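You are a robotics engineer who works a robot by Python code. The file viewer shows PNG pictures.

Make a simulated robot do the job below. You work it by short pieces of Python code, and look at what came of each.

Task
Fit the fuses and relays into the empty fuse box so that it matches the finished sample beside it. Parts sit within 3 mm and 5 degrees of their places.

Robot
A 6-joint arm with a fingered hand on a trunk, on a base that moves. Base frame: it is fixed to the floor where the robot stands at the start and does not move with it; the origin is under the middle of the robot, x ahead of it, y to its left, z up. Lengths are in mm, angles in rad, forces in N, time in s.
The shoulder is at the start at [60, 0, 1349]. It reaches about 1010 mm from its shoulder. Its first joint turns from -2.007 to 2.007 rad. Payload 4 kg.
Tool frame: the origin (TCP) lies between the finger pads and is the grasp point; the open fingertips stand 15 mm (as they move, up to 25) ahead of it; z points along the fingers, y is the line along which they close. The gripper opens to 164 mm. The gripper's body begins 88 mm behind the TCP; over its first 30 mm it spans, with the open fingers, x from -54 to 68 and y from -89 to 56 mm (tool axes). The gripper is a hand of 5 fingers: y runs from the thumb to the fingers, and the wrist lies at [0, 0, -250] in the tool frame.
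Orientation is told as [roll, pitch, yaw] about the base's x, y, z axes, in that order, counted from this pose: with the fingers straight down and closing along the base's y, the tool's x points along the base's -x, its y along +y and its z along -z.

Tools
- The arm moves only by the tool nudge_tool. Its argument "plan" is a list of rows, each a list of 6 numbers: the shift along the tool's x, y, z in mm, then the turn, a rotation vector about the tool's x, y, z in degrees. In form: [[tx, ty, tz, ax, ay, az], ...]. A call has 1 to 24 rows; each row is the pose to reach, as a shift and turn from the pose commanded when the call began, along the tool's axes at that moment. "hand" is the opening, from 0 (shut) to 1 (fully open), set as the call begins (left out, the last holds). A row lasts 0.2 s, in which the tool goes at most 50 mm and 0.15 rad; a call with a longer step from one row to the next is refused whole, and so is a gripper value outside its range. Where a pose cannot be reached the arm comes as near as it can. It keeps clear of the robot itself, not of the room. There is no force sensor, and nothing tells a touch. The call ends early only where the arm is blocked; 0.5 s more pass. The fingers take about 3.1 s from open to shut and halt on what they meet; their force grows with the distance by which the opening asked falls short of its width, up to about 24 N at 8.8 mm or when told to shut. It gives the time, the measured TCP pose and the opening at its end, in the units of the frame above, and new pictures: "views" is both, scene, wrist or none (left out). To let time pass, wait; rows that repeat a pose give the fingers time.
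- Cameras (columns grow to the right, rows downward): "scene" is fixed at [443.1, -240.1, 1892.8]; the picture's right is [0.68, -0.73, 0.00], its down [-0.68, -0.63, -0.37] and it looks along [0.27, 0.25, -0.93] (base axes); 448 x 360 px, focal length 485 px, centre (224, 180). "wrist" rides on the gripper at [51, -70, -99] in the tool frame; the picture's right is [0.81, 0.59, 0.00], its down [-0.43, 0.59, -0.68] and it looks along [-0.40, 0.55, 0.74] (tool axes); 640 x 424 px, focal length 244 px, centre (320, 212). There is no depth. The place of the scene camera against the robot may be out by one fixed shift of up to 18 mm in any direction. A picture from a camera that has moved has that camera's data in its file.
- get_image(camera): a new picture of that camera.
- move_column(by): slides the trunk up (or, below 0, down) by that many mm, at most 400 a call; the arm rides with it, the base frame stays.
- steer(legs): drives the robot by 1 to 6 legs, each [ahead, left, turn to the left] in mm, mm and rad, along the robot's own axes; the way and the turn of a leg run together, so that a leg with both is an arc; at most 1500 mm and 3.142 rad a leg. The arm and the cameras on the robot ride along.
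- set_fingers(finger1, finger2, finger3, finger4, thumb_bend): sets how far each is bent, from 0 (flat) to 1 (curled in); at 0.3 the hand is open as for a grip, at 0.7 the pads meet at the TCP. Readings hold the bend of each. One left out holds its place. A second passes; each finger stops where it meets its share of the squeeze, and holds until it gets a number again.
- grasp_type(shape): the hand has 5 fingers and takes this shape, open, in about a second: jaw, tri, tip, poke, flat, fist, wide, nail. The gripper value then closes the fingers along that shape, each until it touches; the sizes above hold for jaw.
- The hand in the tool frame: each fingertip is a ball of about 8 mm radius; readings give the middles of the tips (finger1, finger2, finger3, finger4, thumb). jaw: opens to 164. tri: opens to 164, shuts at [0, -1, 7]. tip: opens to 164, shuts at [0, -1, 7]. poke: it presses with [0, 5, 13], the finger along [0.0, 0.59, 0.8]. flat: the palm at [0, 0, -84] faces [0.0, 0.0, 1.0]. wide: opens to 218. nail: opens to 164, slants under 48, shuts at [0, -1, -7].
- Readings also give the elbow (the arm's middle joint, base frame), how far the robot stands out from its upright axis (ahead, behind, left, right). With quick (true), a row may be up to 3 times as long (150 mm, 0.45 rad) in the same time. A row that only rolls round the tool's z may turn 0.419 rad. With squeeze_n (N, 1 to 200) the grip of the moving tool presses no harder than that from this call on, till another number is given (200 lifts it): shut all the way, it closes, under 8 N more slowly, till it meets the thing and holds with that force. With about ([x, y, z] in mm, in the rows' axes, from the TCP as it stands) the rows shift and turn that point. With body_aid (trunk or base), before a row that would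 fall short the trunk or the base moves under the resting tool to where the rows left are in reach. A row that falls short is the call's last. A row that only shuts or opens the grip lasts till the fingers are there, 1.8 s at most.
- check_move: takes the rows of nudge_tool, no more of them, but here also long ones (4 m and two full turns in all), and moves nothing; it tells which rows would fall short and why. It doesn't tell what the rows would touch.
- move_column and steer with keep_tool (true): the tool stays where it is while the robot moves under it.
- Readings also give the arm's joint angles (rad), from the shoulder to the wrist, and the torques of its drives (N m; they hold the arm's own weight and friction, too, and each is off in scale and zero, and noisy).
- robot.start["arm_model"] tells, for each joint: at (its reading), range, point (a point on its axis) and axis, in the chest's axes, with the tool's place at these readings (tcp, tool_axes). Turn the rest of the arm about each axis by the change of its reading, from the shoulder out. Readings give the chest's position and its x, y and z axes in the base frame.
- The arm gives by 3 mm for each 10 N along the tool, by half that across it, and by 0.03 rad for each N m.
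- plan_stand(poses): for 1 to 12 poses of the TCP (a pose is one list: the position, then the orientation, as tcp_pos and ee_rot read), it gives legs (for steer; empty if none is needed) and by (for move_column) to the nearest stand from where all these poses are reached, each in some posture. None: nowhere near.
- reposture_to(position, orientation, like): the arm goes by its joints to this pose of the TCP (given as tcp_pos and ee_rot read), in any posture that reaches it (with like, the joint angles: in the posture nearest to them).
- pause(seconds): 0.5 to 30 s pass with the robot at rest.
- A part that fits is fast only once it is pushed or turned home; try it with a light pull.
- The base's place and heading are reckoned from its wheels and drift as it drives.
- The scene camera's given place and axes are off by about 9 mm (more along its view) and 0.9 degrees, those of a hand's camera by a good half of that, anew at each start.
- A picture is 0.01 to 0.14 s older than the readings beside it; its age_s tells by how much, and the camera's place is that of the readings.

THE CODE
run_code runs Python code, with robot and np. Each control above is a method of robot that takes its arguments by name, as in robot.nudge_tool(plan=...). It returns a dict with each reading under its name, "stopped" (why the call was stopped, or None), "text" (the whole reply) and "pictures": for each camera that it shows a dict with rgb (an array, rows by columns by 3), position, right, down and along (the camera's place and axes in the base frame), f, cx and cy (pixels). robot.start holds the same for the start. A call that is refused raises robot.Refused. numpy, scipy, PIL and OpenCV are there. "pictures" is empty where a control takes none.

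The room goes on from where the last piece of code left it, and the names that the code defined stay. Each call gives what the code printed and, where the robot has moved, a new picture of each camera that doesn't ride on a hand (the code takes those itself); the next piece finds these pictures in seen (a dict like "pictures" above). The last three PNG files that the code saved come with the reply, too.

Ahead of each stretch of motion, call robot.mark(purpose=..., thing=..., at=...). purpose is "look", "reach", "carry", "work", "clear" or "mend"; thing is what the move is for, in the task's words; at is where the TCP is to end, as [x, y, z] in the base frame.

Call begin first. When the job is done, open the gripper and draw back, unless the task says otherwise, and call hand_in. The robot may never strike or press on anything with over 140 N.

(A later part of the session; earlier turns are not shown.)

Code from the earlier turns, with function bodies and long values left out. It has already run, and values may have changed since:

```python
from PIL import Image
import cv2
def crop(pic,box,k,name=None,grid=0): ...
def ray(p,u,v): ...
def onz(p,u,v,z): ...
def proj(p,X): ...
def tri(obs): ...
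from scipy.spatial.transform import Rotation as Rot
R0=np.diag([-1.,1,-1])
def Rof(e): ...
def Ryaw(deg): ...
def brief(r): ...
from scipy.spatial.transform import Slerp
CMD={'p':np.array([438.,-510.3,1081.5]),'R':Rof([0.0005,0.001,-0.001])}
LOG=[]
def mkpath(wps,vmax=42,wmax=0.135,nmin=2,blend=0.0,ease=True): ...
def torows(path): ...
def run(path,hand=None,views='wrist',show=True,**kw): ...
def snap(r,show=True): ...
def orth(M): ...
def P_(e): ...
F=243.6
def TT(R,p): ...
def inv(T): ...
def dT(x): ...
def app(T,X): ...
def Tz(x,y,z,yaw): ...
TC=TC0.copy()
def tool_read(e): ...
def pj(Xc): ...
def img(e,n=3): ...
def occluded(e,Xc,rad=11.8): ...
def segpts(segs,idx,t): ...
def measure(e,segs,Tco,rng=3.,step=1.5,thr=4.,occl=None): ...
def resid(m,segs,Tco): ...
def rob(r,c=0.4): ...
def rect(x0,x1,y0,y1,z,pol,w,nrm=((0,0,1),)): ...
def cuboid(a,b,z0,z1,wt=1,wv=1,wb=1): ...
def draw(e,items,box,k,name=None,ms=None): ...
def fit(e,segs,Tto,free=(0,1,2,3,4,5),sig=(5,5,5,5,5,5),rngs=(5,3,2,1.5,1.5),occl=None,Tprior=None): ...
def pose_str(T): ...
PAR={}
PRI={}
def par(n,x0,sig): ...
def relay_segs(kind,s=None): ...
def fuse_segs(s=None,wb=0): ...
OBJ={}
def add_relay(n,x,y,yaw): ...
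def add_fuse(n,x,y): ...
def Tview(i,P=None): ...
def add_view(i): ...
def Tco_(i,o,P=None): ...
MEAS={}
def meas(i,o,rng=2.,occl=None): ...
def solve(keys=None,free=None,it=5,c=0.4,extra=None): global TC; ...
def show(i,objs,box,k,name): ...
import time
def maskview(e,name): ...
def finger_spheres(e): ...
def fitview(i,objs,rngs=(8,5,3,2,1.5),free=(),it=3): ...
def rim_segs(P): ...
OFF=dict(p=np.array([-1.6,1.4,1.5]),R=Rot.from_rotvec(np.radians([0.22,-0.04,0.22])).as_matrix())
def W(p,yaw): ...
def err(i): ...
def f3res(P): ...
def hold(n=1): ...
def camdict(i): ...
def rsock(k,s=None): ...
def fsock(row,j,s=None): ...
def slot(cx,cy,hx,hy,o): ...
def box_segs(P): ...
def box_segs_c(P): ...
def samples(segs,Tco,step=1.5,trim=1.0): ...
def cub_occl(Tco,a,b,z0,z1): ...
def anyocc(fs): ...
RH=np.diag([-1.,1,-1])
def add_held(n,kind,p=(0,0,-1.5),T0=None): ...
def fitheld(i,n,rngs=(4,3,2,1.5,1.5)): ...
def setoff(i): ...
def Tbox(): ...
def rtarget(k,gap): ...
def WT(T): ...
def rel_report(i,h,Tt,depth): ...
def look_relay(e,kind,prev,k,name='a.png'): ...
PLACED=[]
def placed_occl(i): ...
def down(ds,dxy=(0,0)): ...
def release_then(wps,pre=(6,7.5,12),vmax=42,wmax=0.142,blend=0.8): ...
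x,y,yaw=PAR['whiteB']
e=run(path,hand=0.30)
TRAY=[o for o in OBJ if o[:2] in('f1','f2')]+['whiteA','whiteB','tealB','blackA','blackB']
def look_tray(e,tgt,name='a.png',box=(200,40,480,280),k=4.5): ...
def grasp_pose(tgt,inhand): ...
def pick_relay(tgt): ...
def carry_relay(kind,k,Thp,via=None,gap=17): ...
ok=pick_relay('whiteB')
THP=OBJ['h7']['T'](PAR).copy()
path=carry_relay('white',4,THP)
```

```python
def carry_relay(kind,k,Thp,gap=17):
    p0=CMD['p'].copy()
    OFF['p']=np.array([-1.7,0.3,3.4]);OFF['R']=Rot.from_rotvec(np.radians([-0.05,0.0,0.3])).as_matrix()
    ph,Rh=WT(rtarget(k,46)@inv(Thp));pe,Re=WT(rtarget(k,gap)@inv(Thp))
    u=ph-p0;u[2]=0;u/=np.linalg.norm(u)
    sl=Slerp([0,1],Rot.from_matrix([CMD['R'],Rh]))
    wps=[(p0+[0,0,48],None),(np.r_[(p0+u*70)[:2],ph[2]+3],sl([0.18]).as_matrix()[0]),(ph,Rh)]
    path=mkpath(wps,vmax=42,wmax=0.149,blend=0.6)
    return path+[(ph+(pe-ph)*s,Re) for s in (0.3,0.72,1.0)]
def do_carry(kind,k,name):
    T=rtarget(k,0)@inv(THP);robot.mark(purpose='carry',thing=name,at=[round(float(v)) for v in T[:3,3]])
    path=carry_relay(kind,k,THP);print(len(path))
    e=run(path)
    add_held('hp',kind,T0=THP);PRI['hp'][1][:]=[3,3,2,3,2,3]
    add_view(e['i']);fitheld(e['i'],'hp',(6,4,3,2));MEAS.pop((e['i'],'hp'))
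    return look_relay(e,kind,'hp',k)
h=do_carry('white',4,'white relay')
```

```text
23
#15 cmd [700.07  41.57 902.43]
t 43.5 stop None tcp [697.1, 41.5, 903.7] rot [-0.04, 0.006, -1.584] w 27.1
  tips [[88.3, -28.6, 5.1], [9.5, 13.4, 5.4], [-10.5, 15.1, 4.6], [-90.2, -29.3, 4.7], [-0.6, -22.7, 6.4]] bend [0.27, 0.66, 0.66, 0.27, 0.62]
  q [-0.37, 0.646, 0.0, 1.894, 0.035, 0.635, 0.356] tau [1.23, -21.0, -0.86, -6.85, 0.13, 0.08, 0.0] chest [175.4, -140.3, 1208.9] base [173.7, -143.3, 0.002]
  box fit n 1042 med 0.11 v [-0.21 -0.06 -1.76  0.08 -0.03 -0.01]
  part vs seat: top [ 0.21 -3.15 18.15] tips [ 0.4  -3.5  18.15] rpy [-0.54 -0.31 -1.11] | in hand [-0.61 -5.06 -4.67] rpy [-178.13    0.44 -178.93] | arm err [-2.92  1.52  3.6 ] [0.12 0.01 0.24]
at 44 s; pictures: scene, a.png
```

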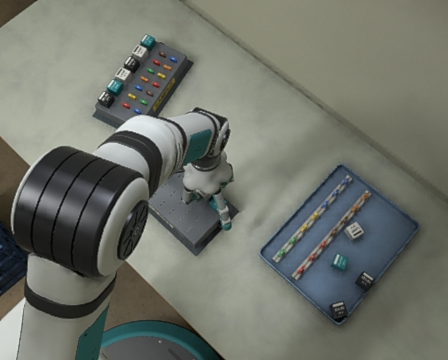

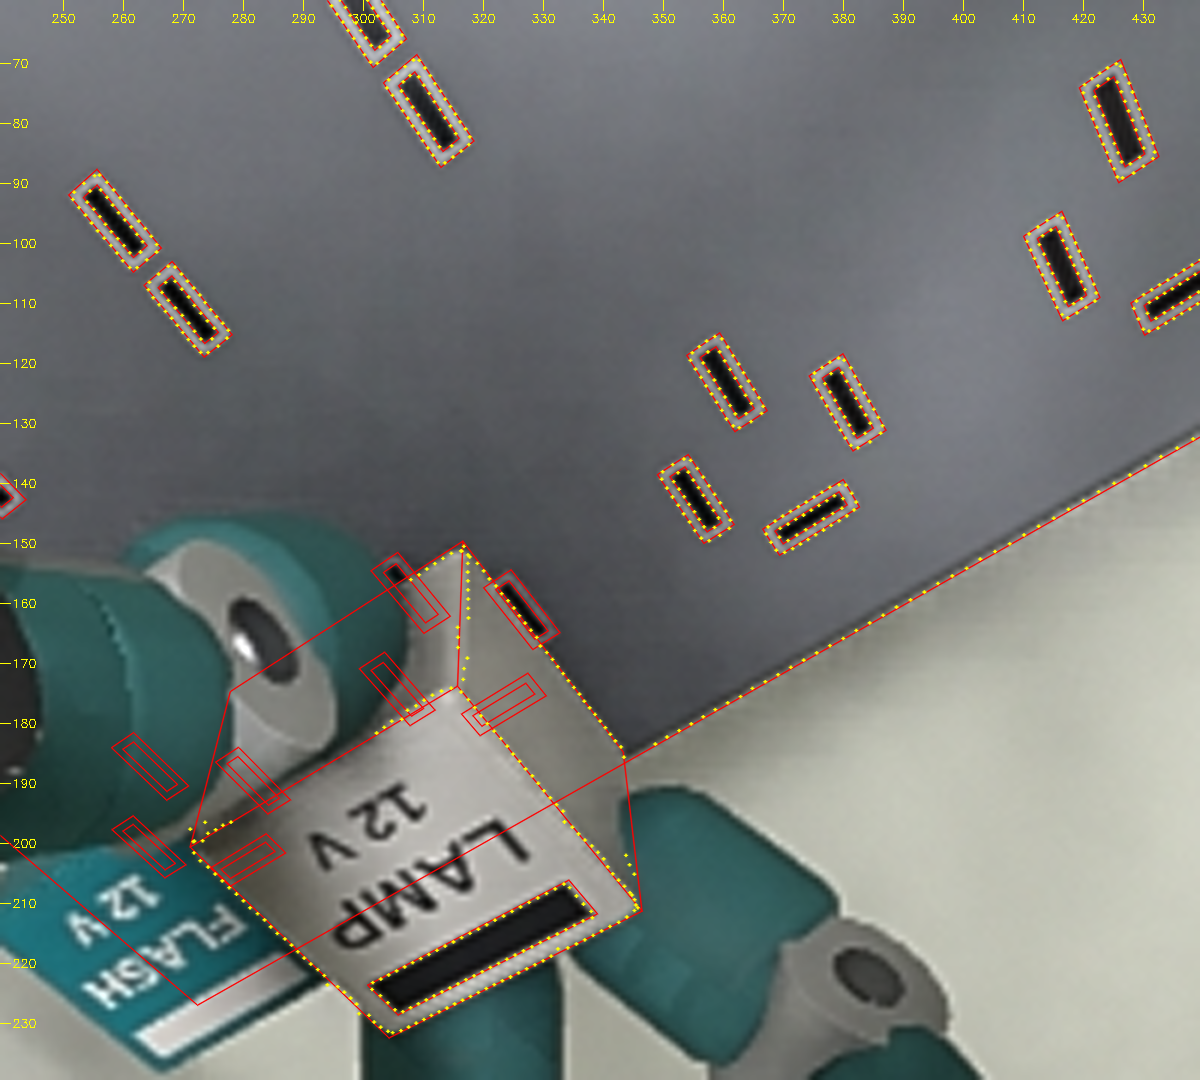

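```python
def align_relay(kind,k,h,gap=13.5,bias=(0,0,0)):
    setoff(LOG[-1]['i']);Th=OBJ[h]['T'](PAR).copy();Th[:3,3]+=bias
    e=run(mkpath([WT(rtarget(k,gap)@inv(Th))],nmin=2));return look_relay(e,kind,h,k)
h=align_relay('white',4,h,bias=(-0.15,0.2,0.3))
# check the first relay in its socket
def check_placed(i,kind,T0,occ=(),name=None,free6=True):
    n='chk';par(n,[0]*6,[3,3,3,3,3,3] if free6 else [3,3,3,.01,.01,3])
    OBJ[n]=dict(blocks=[n],T=lambda P:T0@dT(P[n]),segs=(lambda P:fuse_segs(P['fs'],1)) if kind=='fuse' else (lambda P:relay_segs(kind)))
    for rg in (3,2,1.5,1.5):
        meas(i,n,rg,anyocc(list(occ)) if occ else None)
        if (i,n) not in MEAS: return None
        sd=solve([(i,n)],free=[n],c=max(.4,rg/4),extra={},it=3)
    m=MEAS.pop((i,n));return PAR[n].copy(),sd[n],len(m['t'])
i=LOG[-1]['i'];print(check_placed(i,'teal',rtarget(5,0),[cub_occl(Tco_(i,h),15,15,-26,1)],free6=False))
```

```text
#16 cmd [703.07  42.02 898.13]
t 44.2 stop None tcp [700.4, 44.4, 901.6] rot [-0.034, 0.008, -1.57] w 27.1
  tips [[88.3, -28.6, 5.1], [9.5, 13.4, 5.4], [-10.5, 15.1, 4.6], [-90.2, -29.3, 4.7], [-0.6, -22.7, 6.4]] bend [0.27, 0.66, 0.66, 0.27, 0.62]
  q [-0.367, 0.658, 0.0, 1.887, 0.038, 0.625, 0.333] tau [1.2, -20.36, -1.96, -6.45, 0.19, 0.22, 0.08] chest [175.5, -140.4, 1208.9] base [173.8, -143.3, 0.002]
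  box fit n 1056 med 0.12 v [ 1.15 -0.01 -0.17  0.09 -0.1  -0.03]
  part vs seat: top [ 0.21  0.07 13.79] tips [ 0.28 -0.15 13.79] rpy [-0.36 -0.1  -0.3 ] | in hand [-0.62 -5.01 -4.63] rpy [-178.24    0.46 -178.86] | arm err [-2.72  1.15  3.6 ] [0.05 0.26 0.01]
(array([ 0.06,  0.17, -0.12,  0.  ,  0.  ,  0.01]), array([0.74, 0.54, 0.86, 0.01, 0.01, 0.57]), 97)
at 44 s; pictures: scene, a.png
```

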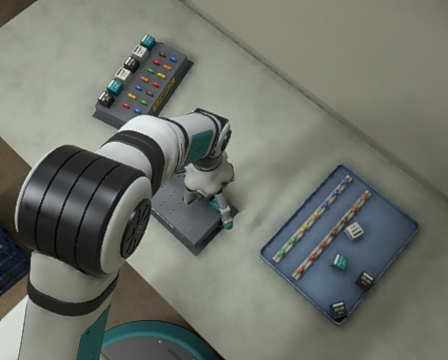

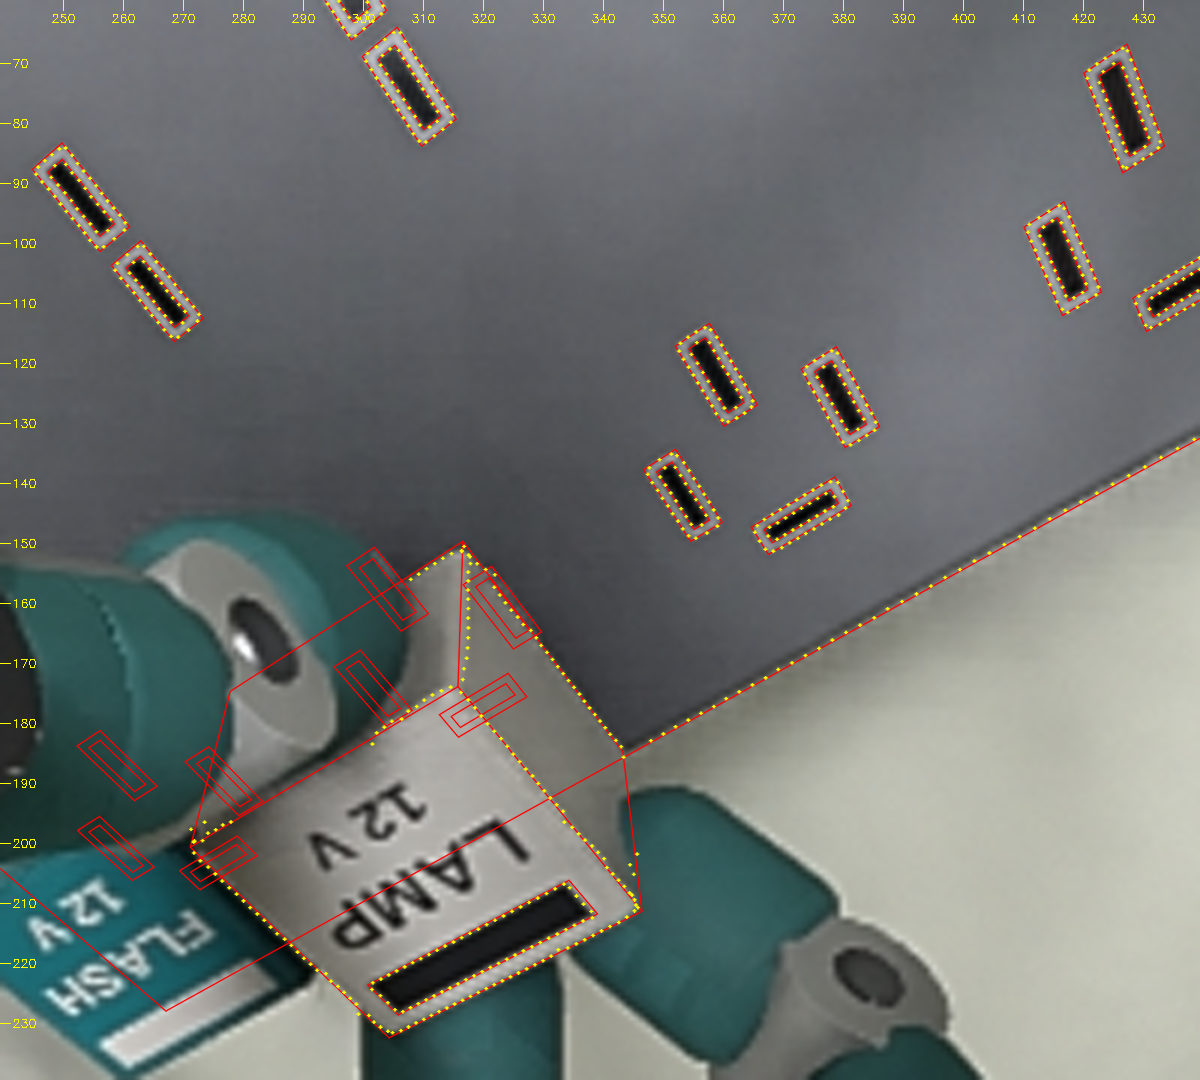

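```python
def cur_gap(h,k):
    i=LOG[-1]['i'];D=inv(rtarget(k,0))@Tview(i)@OBJ[h]['T'](PAR);return D[2,3]
def insert_relay(kind,k,h,name,bias=(0,0,0)):
    setoff(LOG[-1]['i']);Th=OBJ[h]['T'](PAR).copy();Th[:3,3]+=bias;g0=cur_gap(h,k)
    T=rtarget(k,0)@inv(Th);robot.mark(purpose='work',thing=name,at=[round(float(v)) for v in T[:3,3]])
    gs=([14] if g0>15.5 else [])+[11.5,8.5,5.5,2.5]
    e=run([WT(rtarget(k,g)@inv(Th)) for g in gs],show=False);h=look_relay(e,kind,h,k)
    g=cur_gap(h,k)
    if g>7.8: print('NOT ENTERED',g);brief(e['r']);return h,False
    e=run(down([3.5,7,9.5,11]));h=look_relay(e,kind,h,k)
    return h,cur_gap(h,k)<1.0
h,ok=insert_relay('white',4,h,'white relay',bias=(-0.1,0.1,0.2));print(ok)
```

```text
box fit n 1132 med 0.15 v [-0.43 -1.08 -0.59  0.1  -0.05 -0.1 ]
  part vs seat: top [ 0.09 -0.3   6.33] tips [ 0.2  -0.48  6.33] rpy [-0.29 -0.17  0.03] | in hand [-0.59 -4.93 -4.92] rpy [-178.87    0.54 -178.69] | arm err [-2.99  0.94  6.97] [-0.04 -0.08  0.21]
#18 cmd [702.93  42.36 876.08]
t 46.5 stop None tcp [699.4, 43.9, 886.2] rot [-0.024, 0.008, -1.561] w 28.5
  tips [[88.3, -28.6, 5.1], [7.5, 15.2, 4.6], [-8.3, 15.0, 4.7], [-90.2, -29.3, 4.7], [0.0, -22.7, 5.3]] bend [0.27, 0.67, 0.67, 0.27, 0.62]
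  q [-0.37, 0.691, 0.0, 1.885, 0.033, 0.586, 0.332] tau [1.65, -13.41, -1.77, -4.56, -0.18, -0.75, 0.0] chest [175.3, -140.6, 1209.0] base [173.7, -143.3, 0.002]
  box fit n 1172 med 0.17 v [-0.82 -0.38 -1.4   0.08 -0.04 -0.07]
  part vs seat: top [-0.43 -0.05  0.18] tips [ 0.37 -0.64  0.2 ] rpy [-0.94 -1.28 -0.08] | in hand [-0.54 -4.3  -6.17] rpy [-179.4     1.67 -178.57] | arm err [-3.41  1.41 10.58] [-0.01  0.04  0.19]
True
at 46 s; pictures: scene, a.png
```

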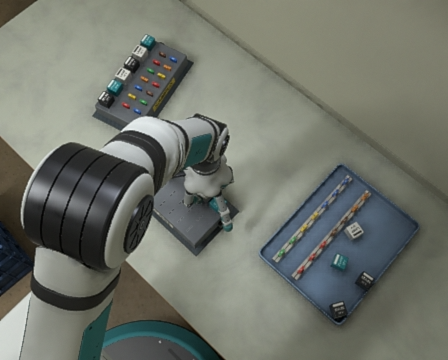

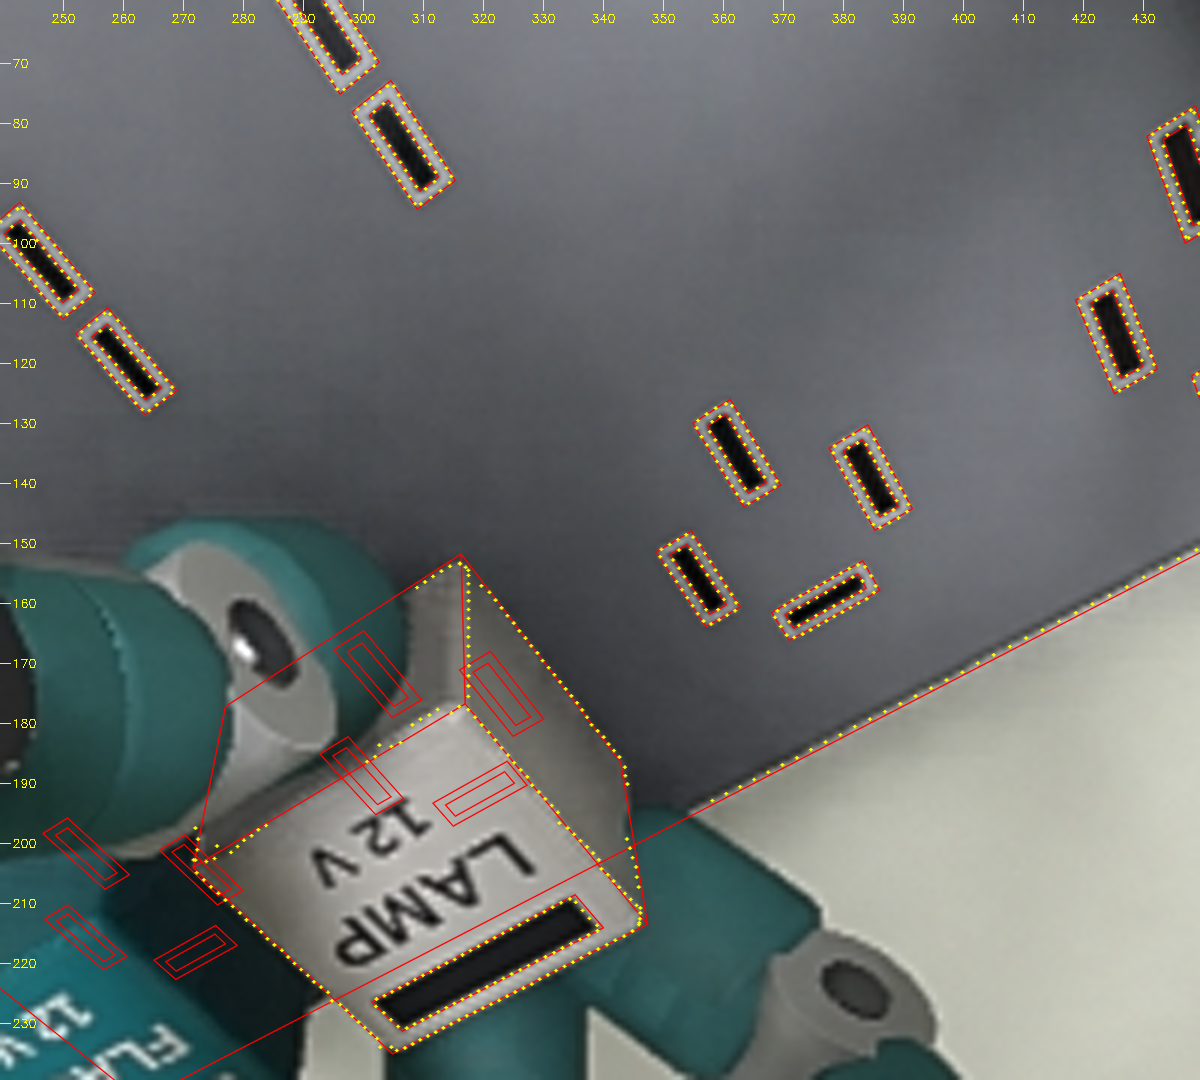

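```python
PLACED.append((Tz(*rsock(4)[:2],25,-90),15.5,15.5,-25))
def goto_relay(tgt,name):
    OFF['p']=np.array([-1.4,1.6,2.6]);OFF['R']=Rot.from_rotvec(np.radians([0.2,-0.05,0.25])).as_matrix()
    T=grasp_pose(tgt,(0.3,-1,36));ph,Rh=WT(T);p0=CMD['p'].copy()
    robot.mark(purpose='reach',thing=name,at=[round(float(v)) for v in grasp_pose(tgt,(0.3,-1,-2.8))[:3,3]])
    u=ph-p0;u[2]=0;u/=np.linalg.norm(u);sl=Slerp([0,1],Rot.from_matrix([CMD['R'],Rh]))
    L=np.linalg.norm((ph-p0)[:2])
    path=release_then([(p0+[0,0,50],None),(np.r_[(ph-u*70)[:2],922],sl([1-70/L]).as_matrix()[0]),(ph,Rh)],pre=(6,7.5,13),wmax=0.149,blend=0.6)
    print(len(path));e=run(path,hand=0.30);look_tray(e,tgt,'b.png')
    m=MEAS.get((e['i'],tgt))
    if m is None: return False
    q=np.median(np.abs(resid(m,OBJ[tgt]['segs'](PAR),Tco_(e['i'],tgt))/m['w']))
    D=inv(Tview(e['i']))@OBJ[tgt]['T'](PAR)
    return q<0.4 and len(m['t'])>130 and np.abs(D[:2,3]).max()<5
ok=goto_relay('blackB','black relay');print(ok)
if ok: print(pick_relay('blackB'))
```

```text
15
#19 cmd [ 702.97 -330.69  895.05]
t 50.7 stop None tcp [701.3, -327.6, 896.8] rot [-0.003, -0.001, -0.575] w 49.2
  tips [[109.5, -34.6, -7.1], [19.1, 27.0, 5.8], [-18.7, 26.2, 7.6], [-110.7, -36.9, -10.2], [0.4, -32.9, 7.3]] bend [0.08, 0.58, 0.58, 0.0, 0.58]
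  q [0.377, 0.66, 0.0, 1.902, -0.005, 0.578, -1.368] tau [1.27, -19.87, -2.08, -7.1, 0.04, 0.14, -0.07] chest [176.1, -142.8, 1209.6] base [173.7, -143.3, 0.002]
  fits {'f2_0': (50, 0.21), 'f2_2': (23, 0.22), 'f2_3': (33, 0.4), 'f1_3': (15, 0.47), 'f2_4': (24, 0.26), 'f1_4': (28, 0.27), 'f2_5': (14, 0.16), 'f1_5': (24, 0.16), 'f1_6': (18, 0.46), 'whiteA': (34, 0.35), 'tealB': (94, 0.22), 'blackA': (145, 0.18), 'blackB': (196, 0.25)}
  v [-0.47  0.19  0.17  0.08  0.1  -0.04] arm err [0.   3.99 1.39] [-0.02  0.2   0.12]
  target in tool [ 0.12 -3.58 34.81] rpy [-179.68    0.09  179.87]
True
  fits {'f2_2': (42, 0.16), 'f2_3': (36, 0.41), 'f1_3': (14, 0.46), 'f2_4': (23, 0.34), 'f1_4': (34, 0.19), 'f2_5': (8, 0.07), 'f1_5': (27, 0.22), 'f1_6': (22, 0.47), 'whiteA': (39, 0.29), 'tealB': (113, 0.27), 'blackA': (164, 0.21), 'blackB': (269, 0.43)}
  v [-1.05  0.44 -0.39  0.22  0.09 -0.05] arm err [-0.66  1.86  2.02] [0.03 0.13 0.48]
  target in tool [ 0.89  1.17 -2.17] rpy [ 179.92   -0.03 -179.64]
#21 cmd [ 701.57 -333.09  857.46]
t 53.4 stop None tcp [699.4, -331.9, 857.8] rot [0.005, 0.0, -0.569] w 28.1
  tips [[103.6, -34.6, -2.8], [10.3, 17.7, 5.5], [-10.1, 17.7, 6.2], [-103.4, -34.4, -3.1], [-0.2, -20.0, 5.8]] bend [0.14, 0.65, 0.64, 0.14, 0.63]
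  q [0.391, 0.745, 0.0, 1.881, 0.01, 0.51, -1.405] tau [1.14, -20.76, -2.35, -6.16, 0.08, 0.16, 0.05] chest [176.2, -142.9, 1209.6] base [173.8, -143.3, 0.002]
True
at 53 s; pictures: scene, b.png, a.png
```

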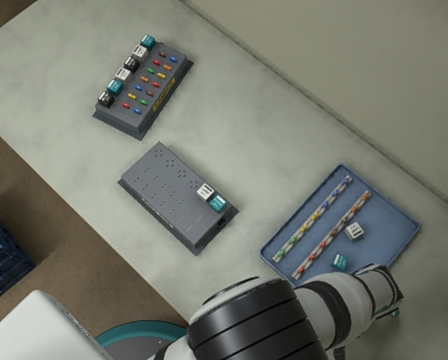

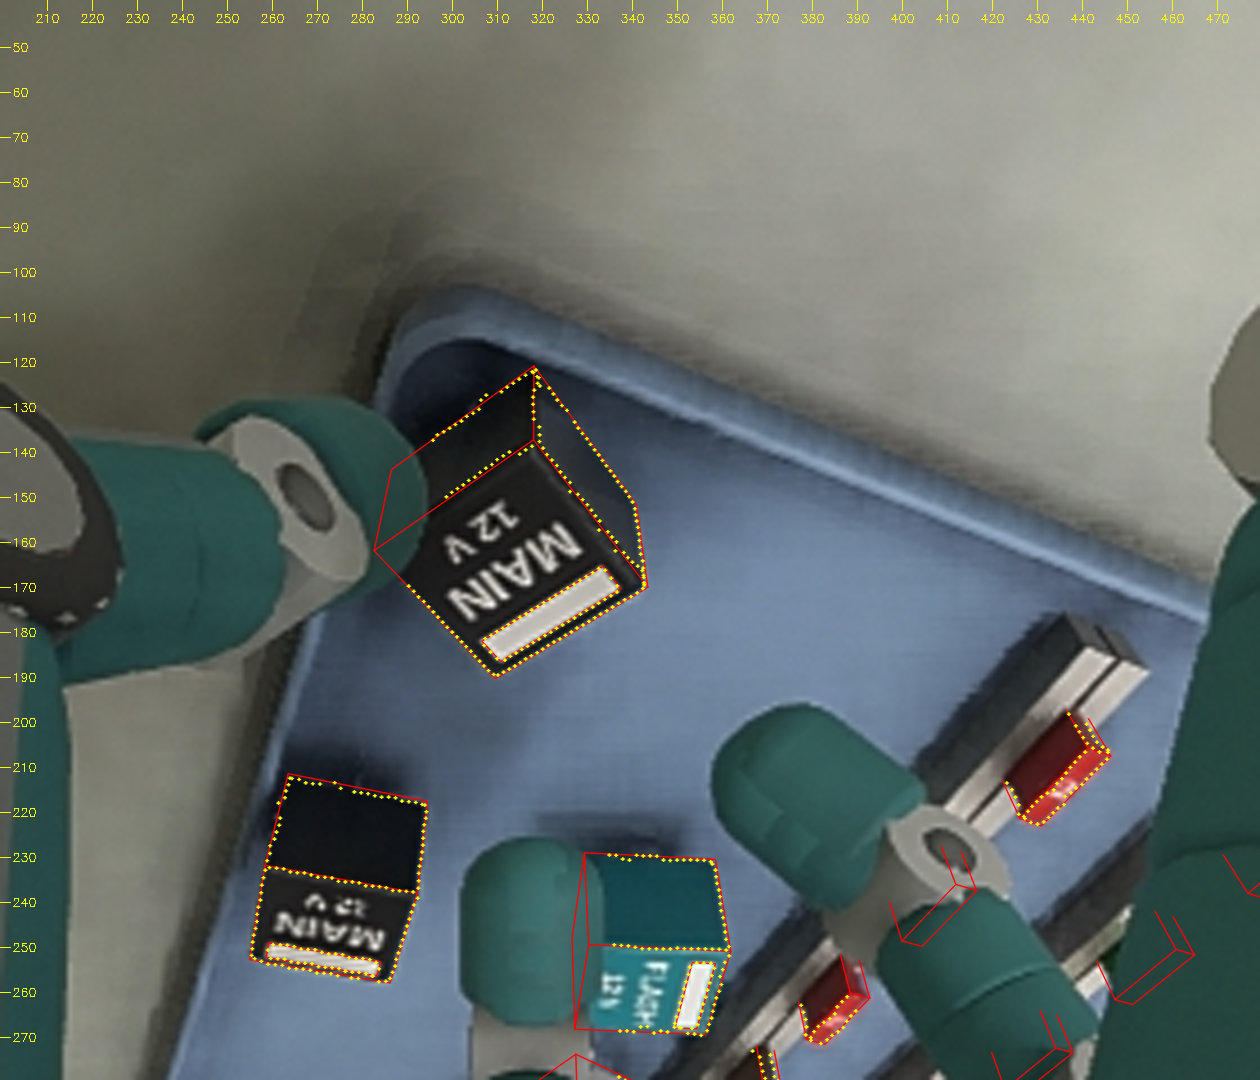

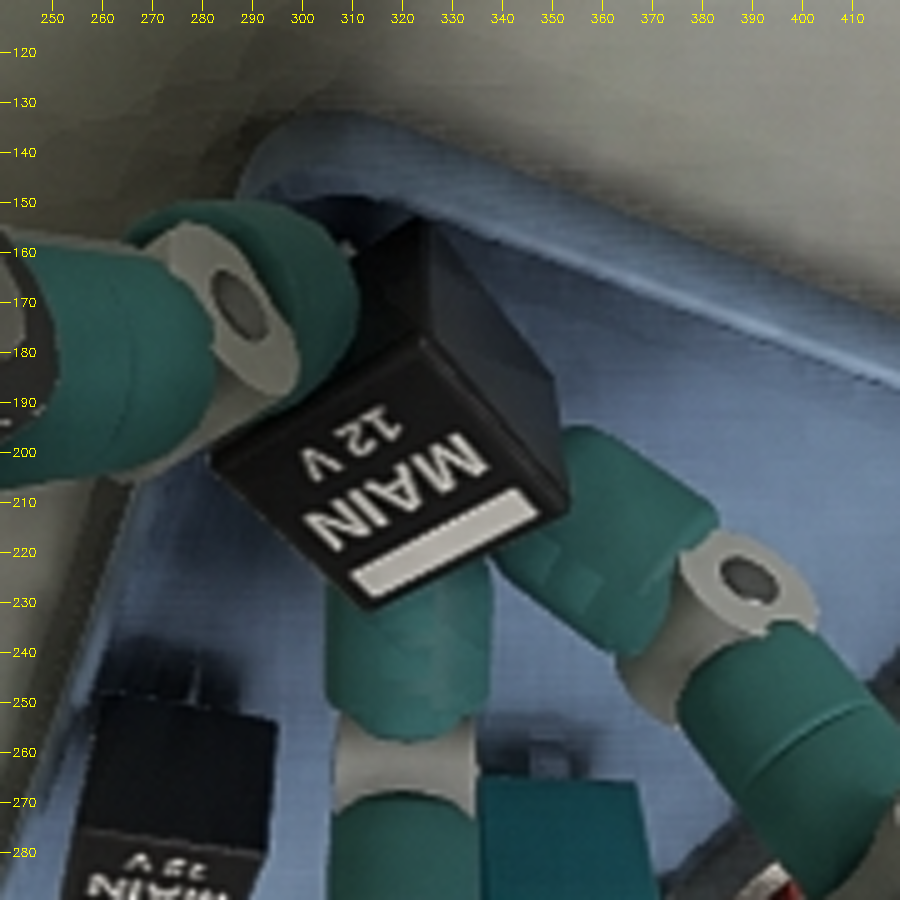

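```python
def predict_relay(tgt):
    D=inv(Tview(LOG[-2]['i']))@OBJ[tgt]['T'](PAR)
    THP[:3,3]=D[:3,3]+[0,-2.7,-1.3];THP[:3,:3]=RH@Rot.from_euler('xz',[2.1,-0.6],degrees=True).as_matrix()
predict_relay('blackB')
h=do_carry('black',3,'black relay')
```

```text
16
#22 cmd [698.99  79.51 902.83]
t 57.7 stop None tcp [696.4, 80.1, 906.4] rot [-0.037, 0.003, -1.574] w 27.5
  tips [[95.5, -32.4, 1.5], [11.0, 16.8, 5.3], [-10.8, 16.2, 6.3], [-97.5, -31.4, 1.9], [-0.4, -20.6, 5.8]] bend [0.19, 0.65, 0.65, 0.19, 0.63]
  q [-0.436, 0.668, 0.0, 1.845, 0.033, 0.658, 0.414] tau [0.75, -21.33, -2.39, -6.94, 0.25, 0.05, 0.12] chest [176.5, -139.9, 1209.0] base [173.7, -143.3, 0.002]
  box fit n 1218 med 0.12 v [ 0.13 -0.02 -0.84  0.07 -0.06  0.01]
  part vs seat: top [-1.6  -0.86 17.8 ] tips [-0.47 -1.14 17.82] rpy [-0.43 -1.81 -0.53] | in hand [ 2.21 -2.5  -3.06] rpy [-178.27    1.89 -178.77] | arm err [-1.57  0.6   4.57] [0.05 0.06 0.33]
at 58 s; pictures: scene, a.png
```

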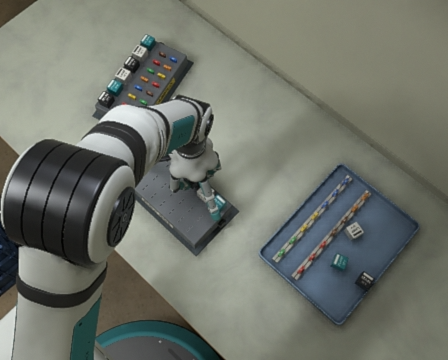

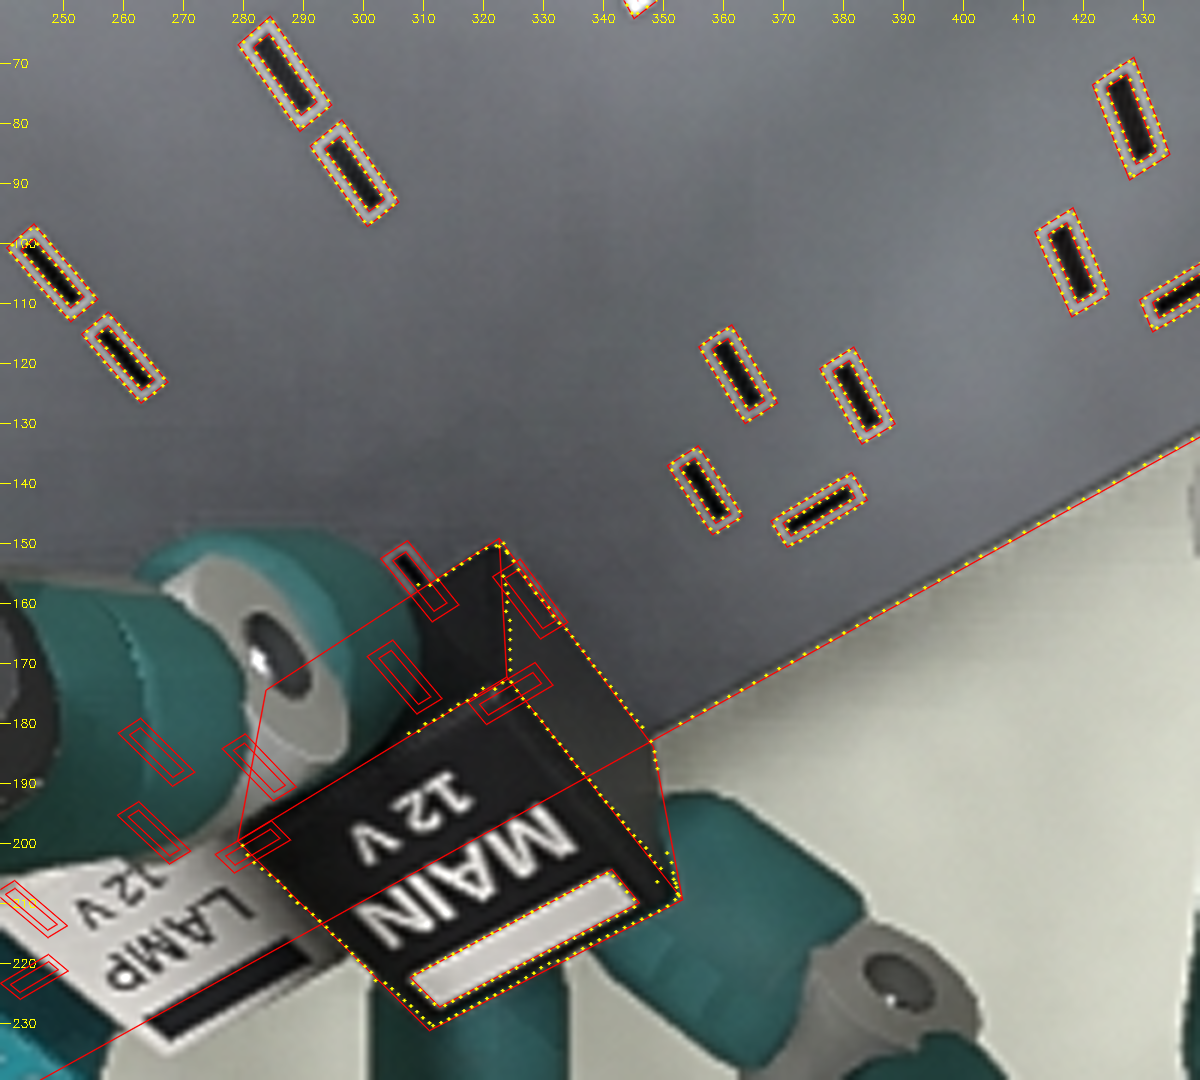

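```python
# keep the pin tips where measured, but trust only half of the sideways lean
Th=OBJ[h]['T'](PAR);Tn=Th@Tz(0,0,-25,0)@dT(np.array([0,0,0,0,0.8,0]))@Tz(0,0,25,0)
add_held('hq','black',T0=Tn)
h,ok=insert_relay('black',3,'hq','black relay');print(ok)
```

```text
box fit n 1299 med 0.14 v [ 0.7   0.28 -0.71  0.05 -0.08 -0.07]
  part vs seat: top [-0.14  0.05  5.55] tips [0.39 0.32 5.55] rpy [ 0.44 -0.85 -0.04] | in hand [ 2.3  -2.44 -3.72] rpy [-177.92    1.99 -178.78] | arm err [-1.6   0.32  6.96] [ 0.1  -0.03  0.29]
#24 cmd [699.88  78.33 876.51]
t 60.0 stop None tcp [698.8, 77.4, 886.3] rot [-0.026, 0.022, -1.563] w 28.7
  tips [[96.9, -31.8, 2.3], [11.7, 16.3, 6.1], [-11.5, 15.1, 4.8], [-97.7, -30.9, 2.1], [-0.4, -20.6, 5.8]] bend [0.19, 0.64, 0.65, 0.18, 0.63]
  q [-0.428, 0.709, 0.0, 1.843, 0.056, 0.606, 0.375] tau [0.74, -11.88, -2.27, -3.36, 0.13, -0.13, 0.02] chest [173.6, -140.7, 1208.9] base [173.7, -143.3, 0.002]
  box fit n 1290 med 0.15 v [-0.56  0.66 -0.06  0.06 -0.01 -0.12]
  part vs seat: top [-0.24  0.12 -0.28] tips [ 0.46  0.36 -0.27] rpy [ 0.38 -1.1  -0.2 ] | in hand [ 2.3  -2.54 -4.61] rpy [-178.02    2.18 -178.6 ] | arm err [-1.45  0.43 11.25] [ 0.04 -0.08  0.3 ]
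True
at 60 s; pictures: scene, a.png
```

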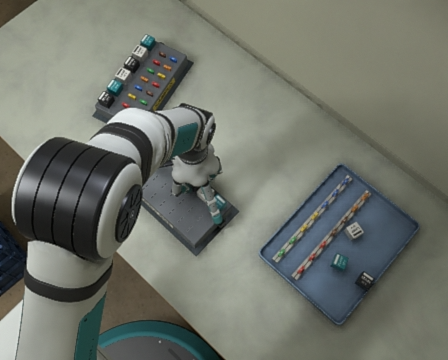

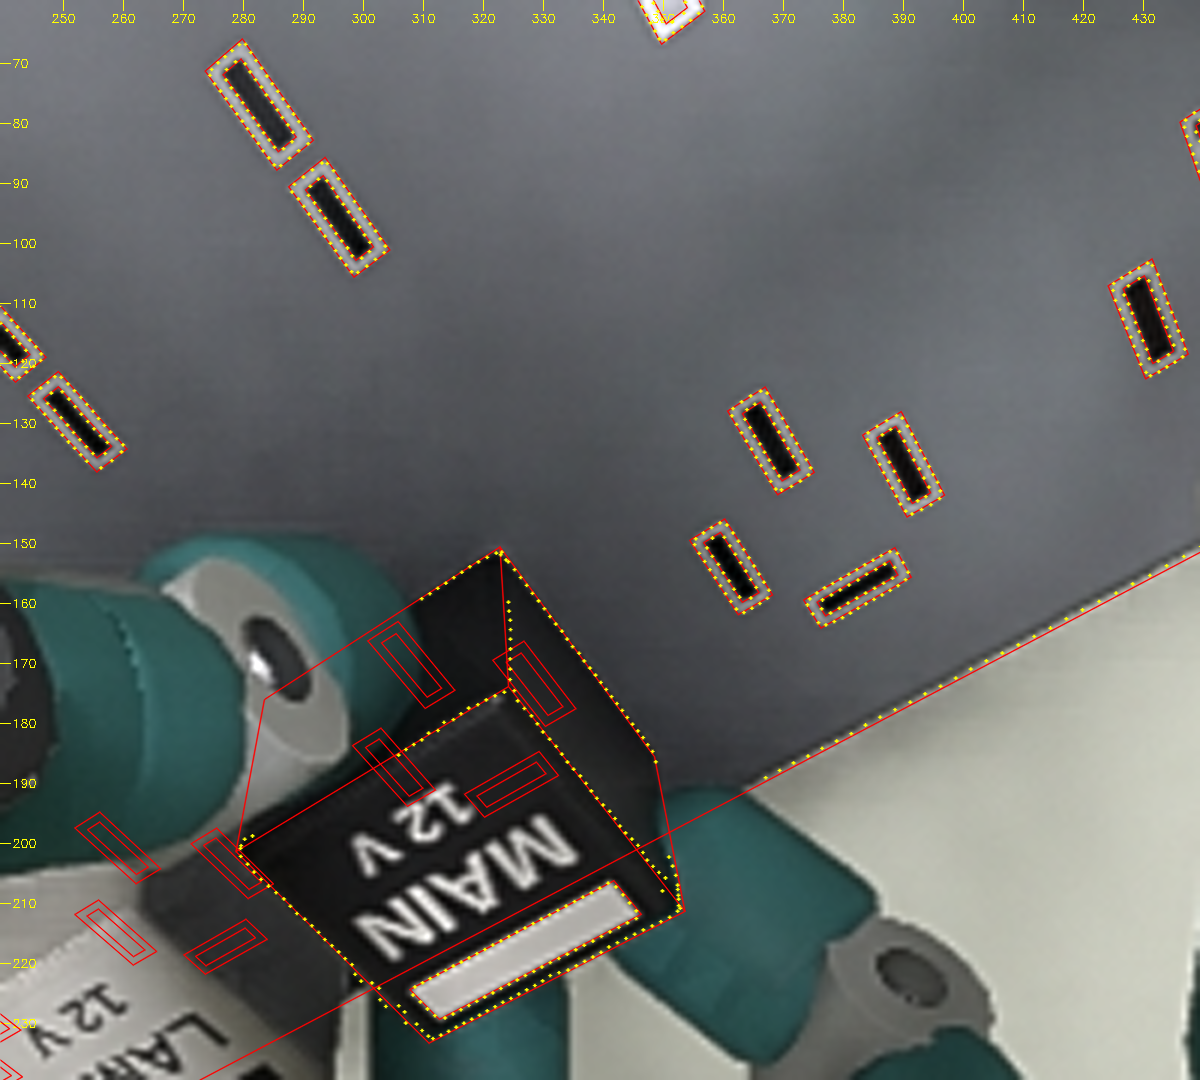

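```python
PLACED.append((Tz(*rsock(3)[:2],25,-90),15.5,15.5,-25))
def goto_relay(tgt,name,inhand=(0.3,-1,-2.8),hand=0.30,hov=21):
    OFF['p']=np.array([-1.4,2.2,2.4]);OFF['R']=Rot.from_rotvec(np.radians([0.1,-0.05,0.25])).as_matrix()
    ph,Rh=WT(grasp_pose(tgt,(inhand[0],inhand[1],44)));pe,_=WT(grasp_pose(tgt,(inhand[0],inhand[1],hov)));p0=CMD['p'].copy()
    robot.mark(purpose='reach',thing=name,at=[round(float(v)) for v in grasp_pose(tgt,inhand)[:3,3]])
    u=ph-p0;u[2]=0;u/=np.linalg.norm(u);sl=Slerp([0,1],Rot.from_matrix([CMD['R'],Rh]))
    L=np.linalg.norm((ph-p0)[:2])
    path=release_then([(p0+[0,0,52],None),(np.r_[(ph-u*70)[:2],924],sl([1-70/L]).as_matrix()[0]),(ph,Rh)],pre=(6,7.5,13),wmax=0.149,blend=0.6)
    path+=[(ph+(pe-ph)*s,Rh) for s in (0.6,1.0)]
    print(len(path));e=run(path,hand=hand);look_tray(e,tgt,'b.png')
    m=MEAS.get((e['i'],tgt))
    if m is None: return False
    q=np.median(np.abs(resid(m,OBJ[tgt]['segs'](PAR),Tco_(e['i'],tgt))/m['w']))
    D=inv(Tview(e['i']))@OBJ[tgt]['T'](PAR)
    return q<0.45 and len(m['t'])>130 and np.abs(D[:2,3]-inhand[:2]).max()<5
ok=goto_relay('whiteA','white relay',inhand=(0.3,-2.5,0.2),hand=0.24);print(ok)
```

```text
21
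#25 cmd [ 858.25 -257.45  880.25]
t 64.8 stop None tcp [855.4, -258.1, 882.3] rot [0.003, 0.0, 2.835] w 39.6
  tips [[112.8, -37.0, -11.4], [17.0, 21.9, 6.3], [-16.6, 22.4, 6.1], [-112.6, -36.6, -10.1], [-0.3, -27.9, 5.8]] bend [0.0, 0.6, 0.61, 0.0, 0.6]
  q [0.185, 0.951, 0.0, 1.374, -0.002, 0.817, 1.693] tau [1.2, -25.51, -2.11, -8.35, 0.12, -0.08, 0.09] chest [177.3, -141.8, 1208.1] base [173.7, -143.3, 0.002]
  fits {'f1_2': (46, 0.3), 'f1_3': (70, 0.32), 'f2_4': (44, 0.55), 'f1_4': (85, 0.2), 'f2_5': (73, 0.26), 'whiteA': (191, 0.21), 'tealB': (151, 0.24), 'blackA': (92, 0.22)}
  v [-0.6   0.01 -0.79  0.23  0.12 -0.02] arm err [-2.28 -0.1   2.48] [0.15 0.03 0.42]
  target in tool [ 0.49 -4.95 21.08] rpy [-179.98   -0.09 -179.83]
True
at 65 s; pictures: scene, b.png
```

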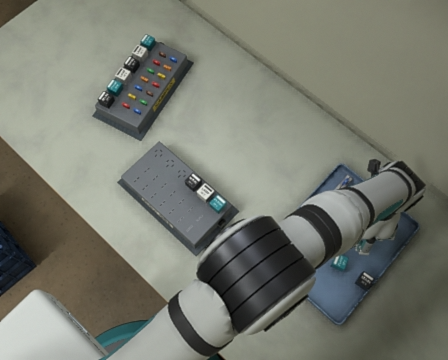

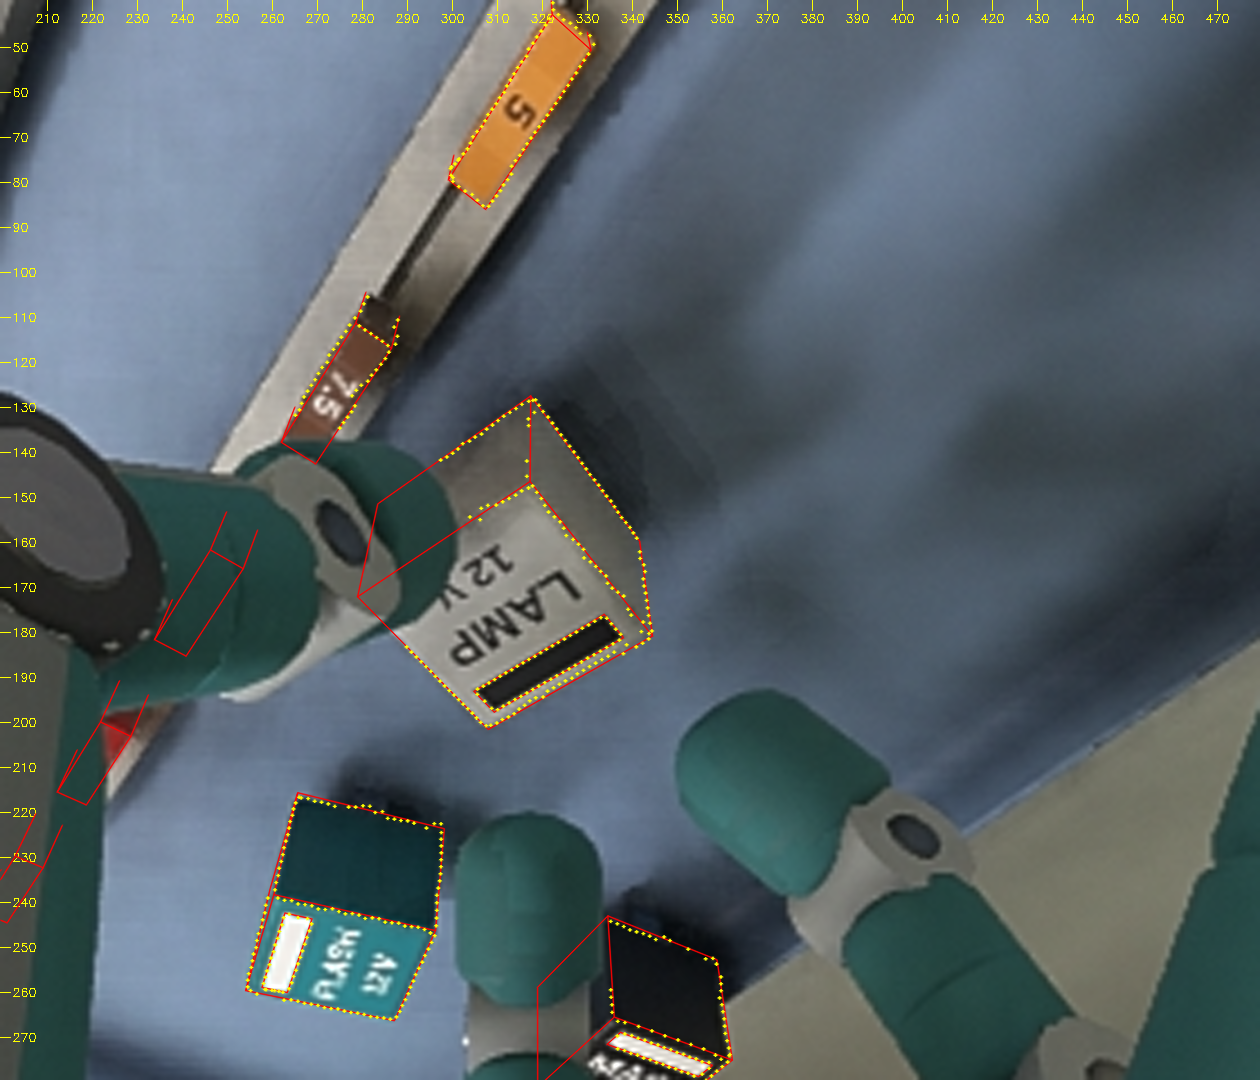

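```python
t0=time.time()
keys=[k for k in MEAS if not OBJ[k[1]].get('hand') and (k[1]!='box' or k[0] in(6,7,15,22))]
for i in {k[0] for k in keys}: PRI['v%d'%i][1][:]=[.7,.7,.7,.12,.12,.12]
sd=solve(keys,it=4)
for (i,o) in keys:
    if o!='box' and i>=12: meas(i,o,1.5)
sd=solve(keys,it=3);print(time.time()-t0)
for n in ['cam','box','bs','rs','fs','tray','whiteA','tealB','blackA']+[n for n in sd if n[0] in 'vf' and n!='fs']: print(n,PAR[n],sd[n])
print(f3res(PAR));i=25
print(pose_str(inv(Tview(i))@OBJ['whiteA']['T'](PAR)),*err(i))
a=crop(LOG[i]['pic'],(240,120,420,280),6,None,10)
for t in LOG[i]['r']['fingertips']:
    Xc=app(inv(TC),t);uv=pj(Xc)
    cv2.circle(a,(int((uv[0]-240+.5)*6),int((uv[1]-120+.5)*6)),int(8*F/Xc[2]*6),(255,0,0),1)
Image.fromarray(a).save('a.png')
```

```text
5.168292045593262
cam [1.24 0.76 1.74 0.47 0.19 0.05] [0.34 1.43 1.55 0.05 0.07 0.08]
box [658.17 100.27 867.97  -0.64] [0.53 0.47 2.08 0.1 ]
bs [ 38.    37.98   8.37  -9.89 -41.84  27.97   4.72   3.62   0.88   3.12   0.88   0.85  60.68 116.5 ] [0.01 0.03 0.02 0.05 0.08 0.02 0.02 0.03 0.01 0.02 0.01 0.02 0.09 0.15]
rs [13.66 24.73 10.68  6.68 11.2   0.74] [0.03 0.12 0.04 0.03 0.04 0.04]
fs [ 9.15  2.45 10.5 ] [0.04 0.02 2.  ]
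tray [861.79 849.7  837.    38.  ] [2.08 2.08 5.   0.3 ]
whiteA [ 858.08 -252.82  162.35] [0.26 0.3  0.24]
tealB [ 781.84 -270.86   16.9 ] [0.29 0.29 0.31]
blackA [ 785.42 -334.87  -84.64] [0.33 0.33 0.21]
f1_0 [ 714.81 -164.4     0.09    0.  ] [0.47 0.44 1.41 0.29]
f1_1 [ 752.59 -164.92    0.02    0.03] [0.38 0.34 1.23 0.16]
f1_2 [ 790.44 -165.26   -0.67    0.01] [0.31 0.3  0.67 0.14]
f1_3 [ 828.32 -165.84   -1.      0.05] [0.29 0.3  0.48 0.15]
f1_4 [ 866.27 -166.34   -0.69    0.07] [0.28 0.32 0.37 0.13]
f1_5 [ 903.98 -166.53    0.65   -0.04] [0.34 0.46 1.16 0.18]
f1_6 [ 942.83 -162.2     0.64    0.03] [0.42 0.58 1.52 0.22]
f2_0 [ 713.95 -219.3    -0.62   -0.01] [0.35 0.36 0.78 0.23]
f2_1 [ 751.66 -219.91   -0.45    0.07] [0.36 0.35 1.01 0.28]
f2_2 [ 789.6  -220.2     0.45   -0.13] [0.3  0.31 0.78 0.15]
f2_3 [ 827.57 -220.76   -0.18   -0.  ] [0.28 0.31 0.73 0.14]
f2_4 [ 865.46 -221.11   -0.05   -0.18] [0.27 0.31 0.64 0.14]
f2_5 [ 903.34 -221.75   -0.44    0.05] [0.28 0.33 0.41 0.13]
f2_6 [ 941.28 -222.19   -0.03    0.07] [0.36 0.47 1.12 0.22]
v0 [ 0.43  0.15 -0.5  -0.02 -0.06  0.06] [0.42 0.42 0.42 0.09 0.09 0.06]
v1 [ 0.3  -0.06  0.01  0.01 -0.03  0.01] [0.41 0.4  0.39 0.08 0.09 0.05]
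v12 [ 0.66 -0.16 -0.39 -0.03 -0.04 -0.08] [0.28 0.31 0.27 0.07 0.06 0.06]
v13 [-0.34  0.08 -0.23  0.1   0.02 -0.02] [0.28 0.31 0.26 0.06 0.06 0.06]
v15 [ 0.11 -0.01 -1.21  0.04  0.   -0.  ] [0.33 0.34 0.33 0.09 0.07 0.06]
v19 [-0.11 -0.07  0.42  0.    0.06 -0.01] [0.33 0.3  0.29 0.06 0.08 0.06]
v2 [ 0.16 -0.18 -0.06 -0.03  0.04 -0.01] [0.27 0.28 0.24 0.06 0.08 0.05]
v20 [-0.74  0.24 -0.    0.12  0.03  0.  ] [0.33 0.32 0.29 0.06 0.08 0.05]
v22 [ 0.42  0.02 -0.3   0.03 -0.03  0.02] [0.33 0.37 0.33 0.09 0.07 0.06]
v25 [-0.22 -0.4  -0.39  0.03  0.05 -0.02] [0.43 0.5  0.26 0.08 0.09 0.06]
v3 [-0.49  0.26  1.03 -0.08  0.08 -0.01] [0.34 0.35 0.28 0.08 0.09 0.06]
v4 [ 0.5   0.16  0.38 -0.12 -0.06  0.12] [0.37 0.38 0.27 0.1  0.09 0.09]
v6 [ 0.62  0.32  0.67 -0.01 -0.02 -0.03] [0.34 0.33 0.31 0.09 0.08 0.06]
v7 [-0.86  0.1   0.63 -0.   -0.04 -0.06] [0.33 0.32 0.34 0.1  0.08 0.06]
[ 0.45 -0.73]
[ 0.28 -4.8  20.54] rpy [ 179.82   -0.17 -179.78] [-1.8   0.18  2.09] [-0.02  0.17  0.42]
at 65 s; pictures: a.png
```

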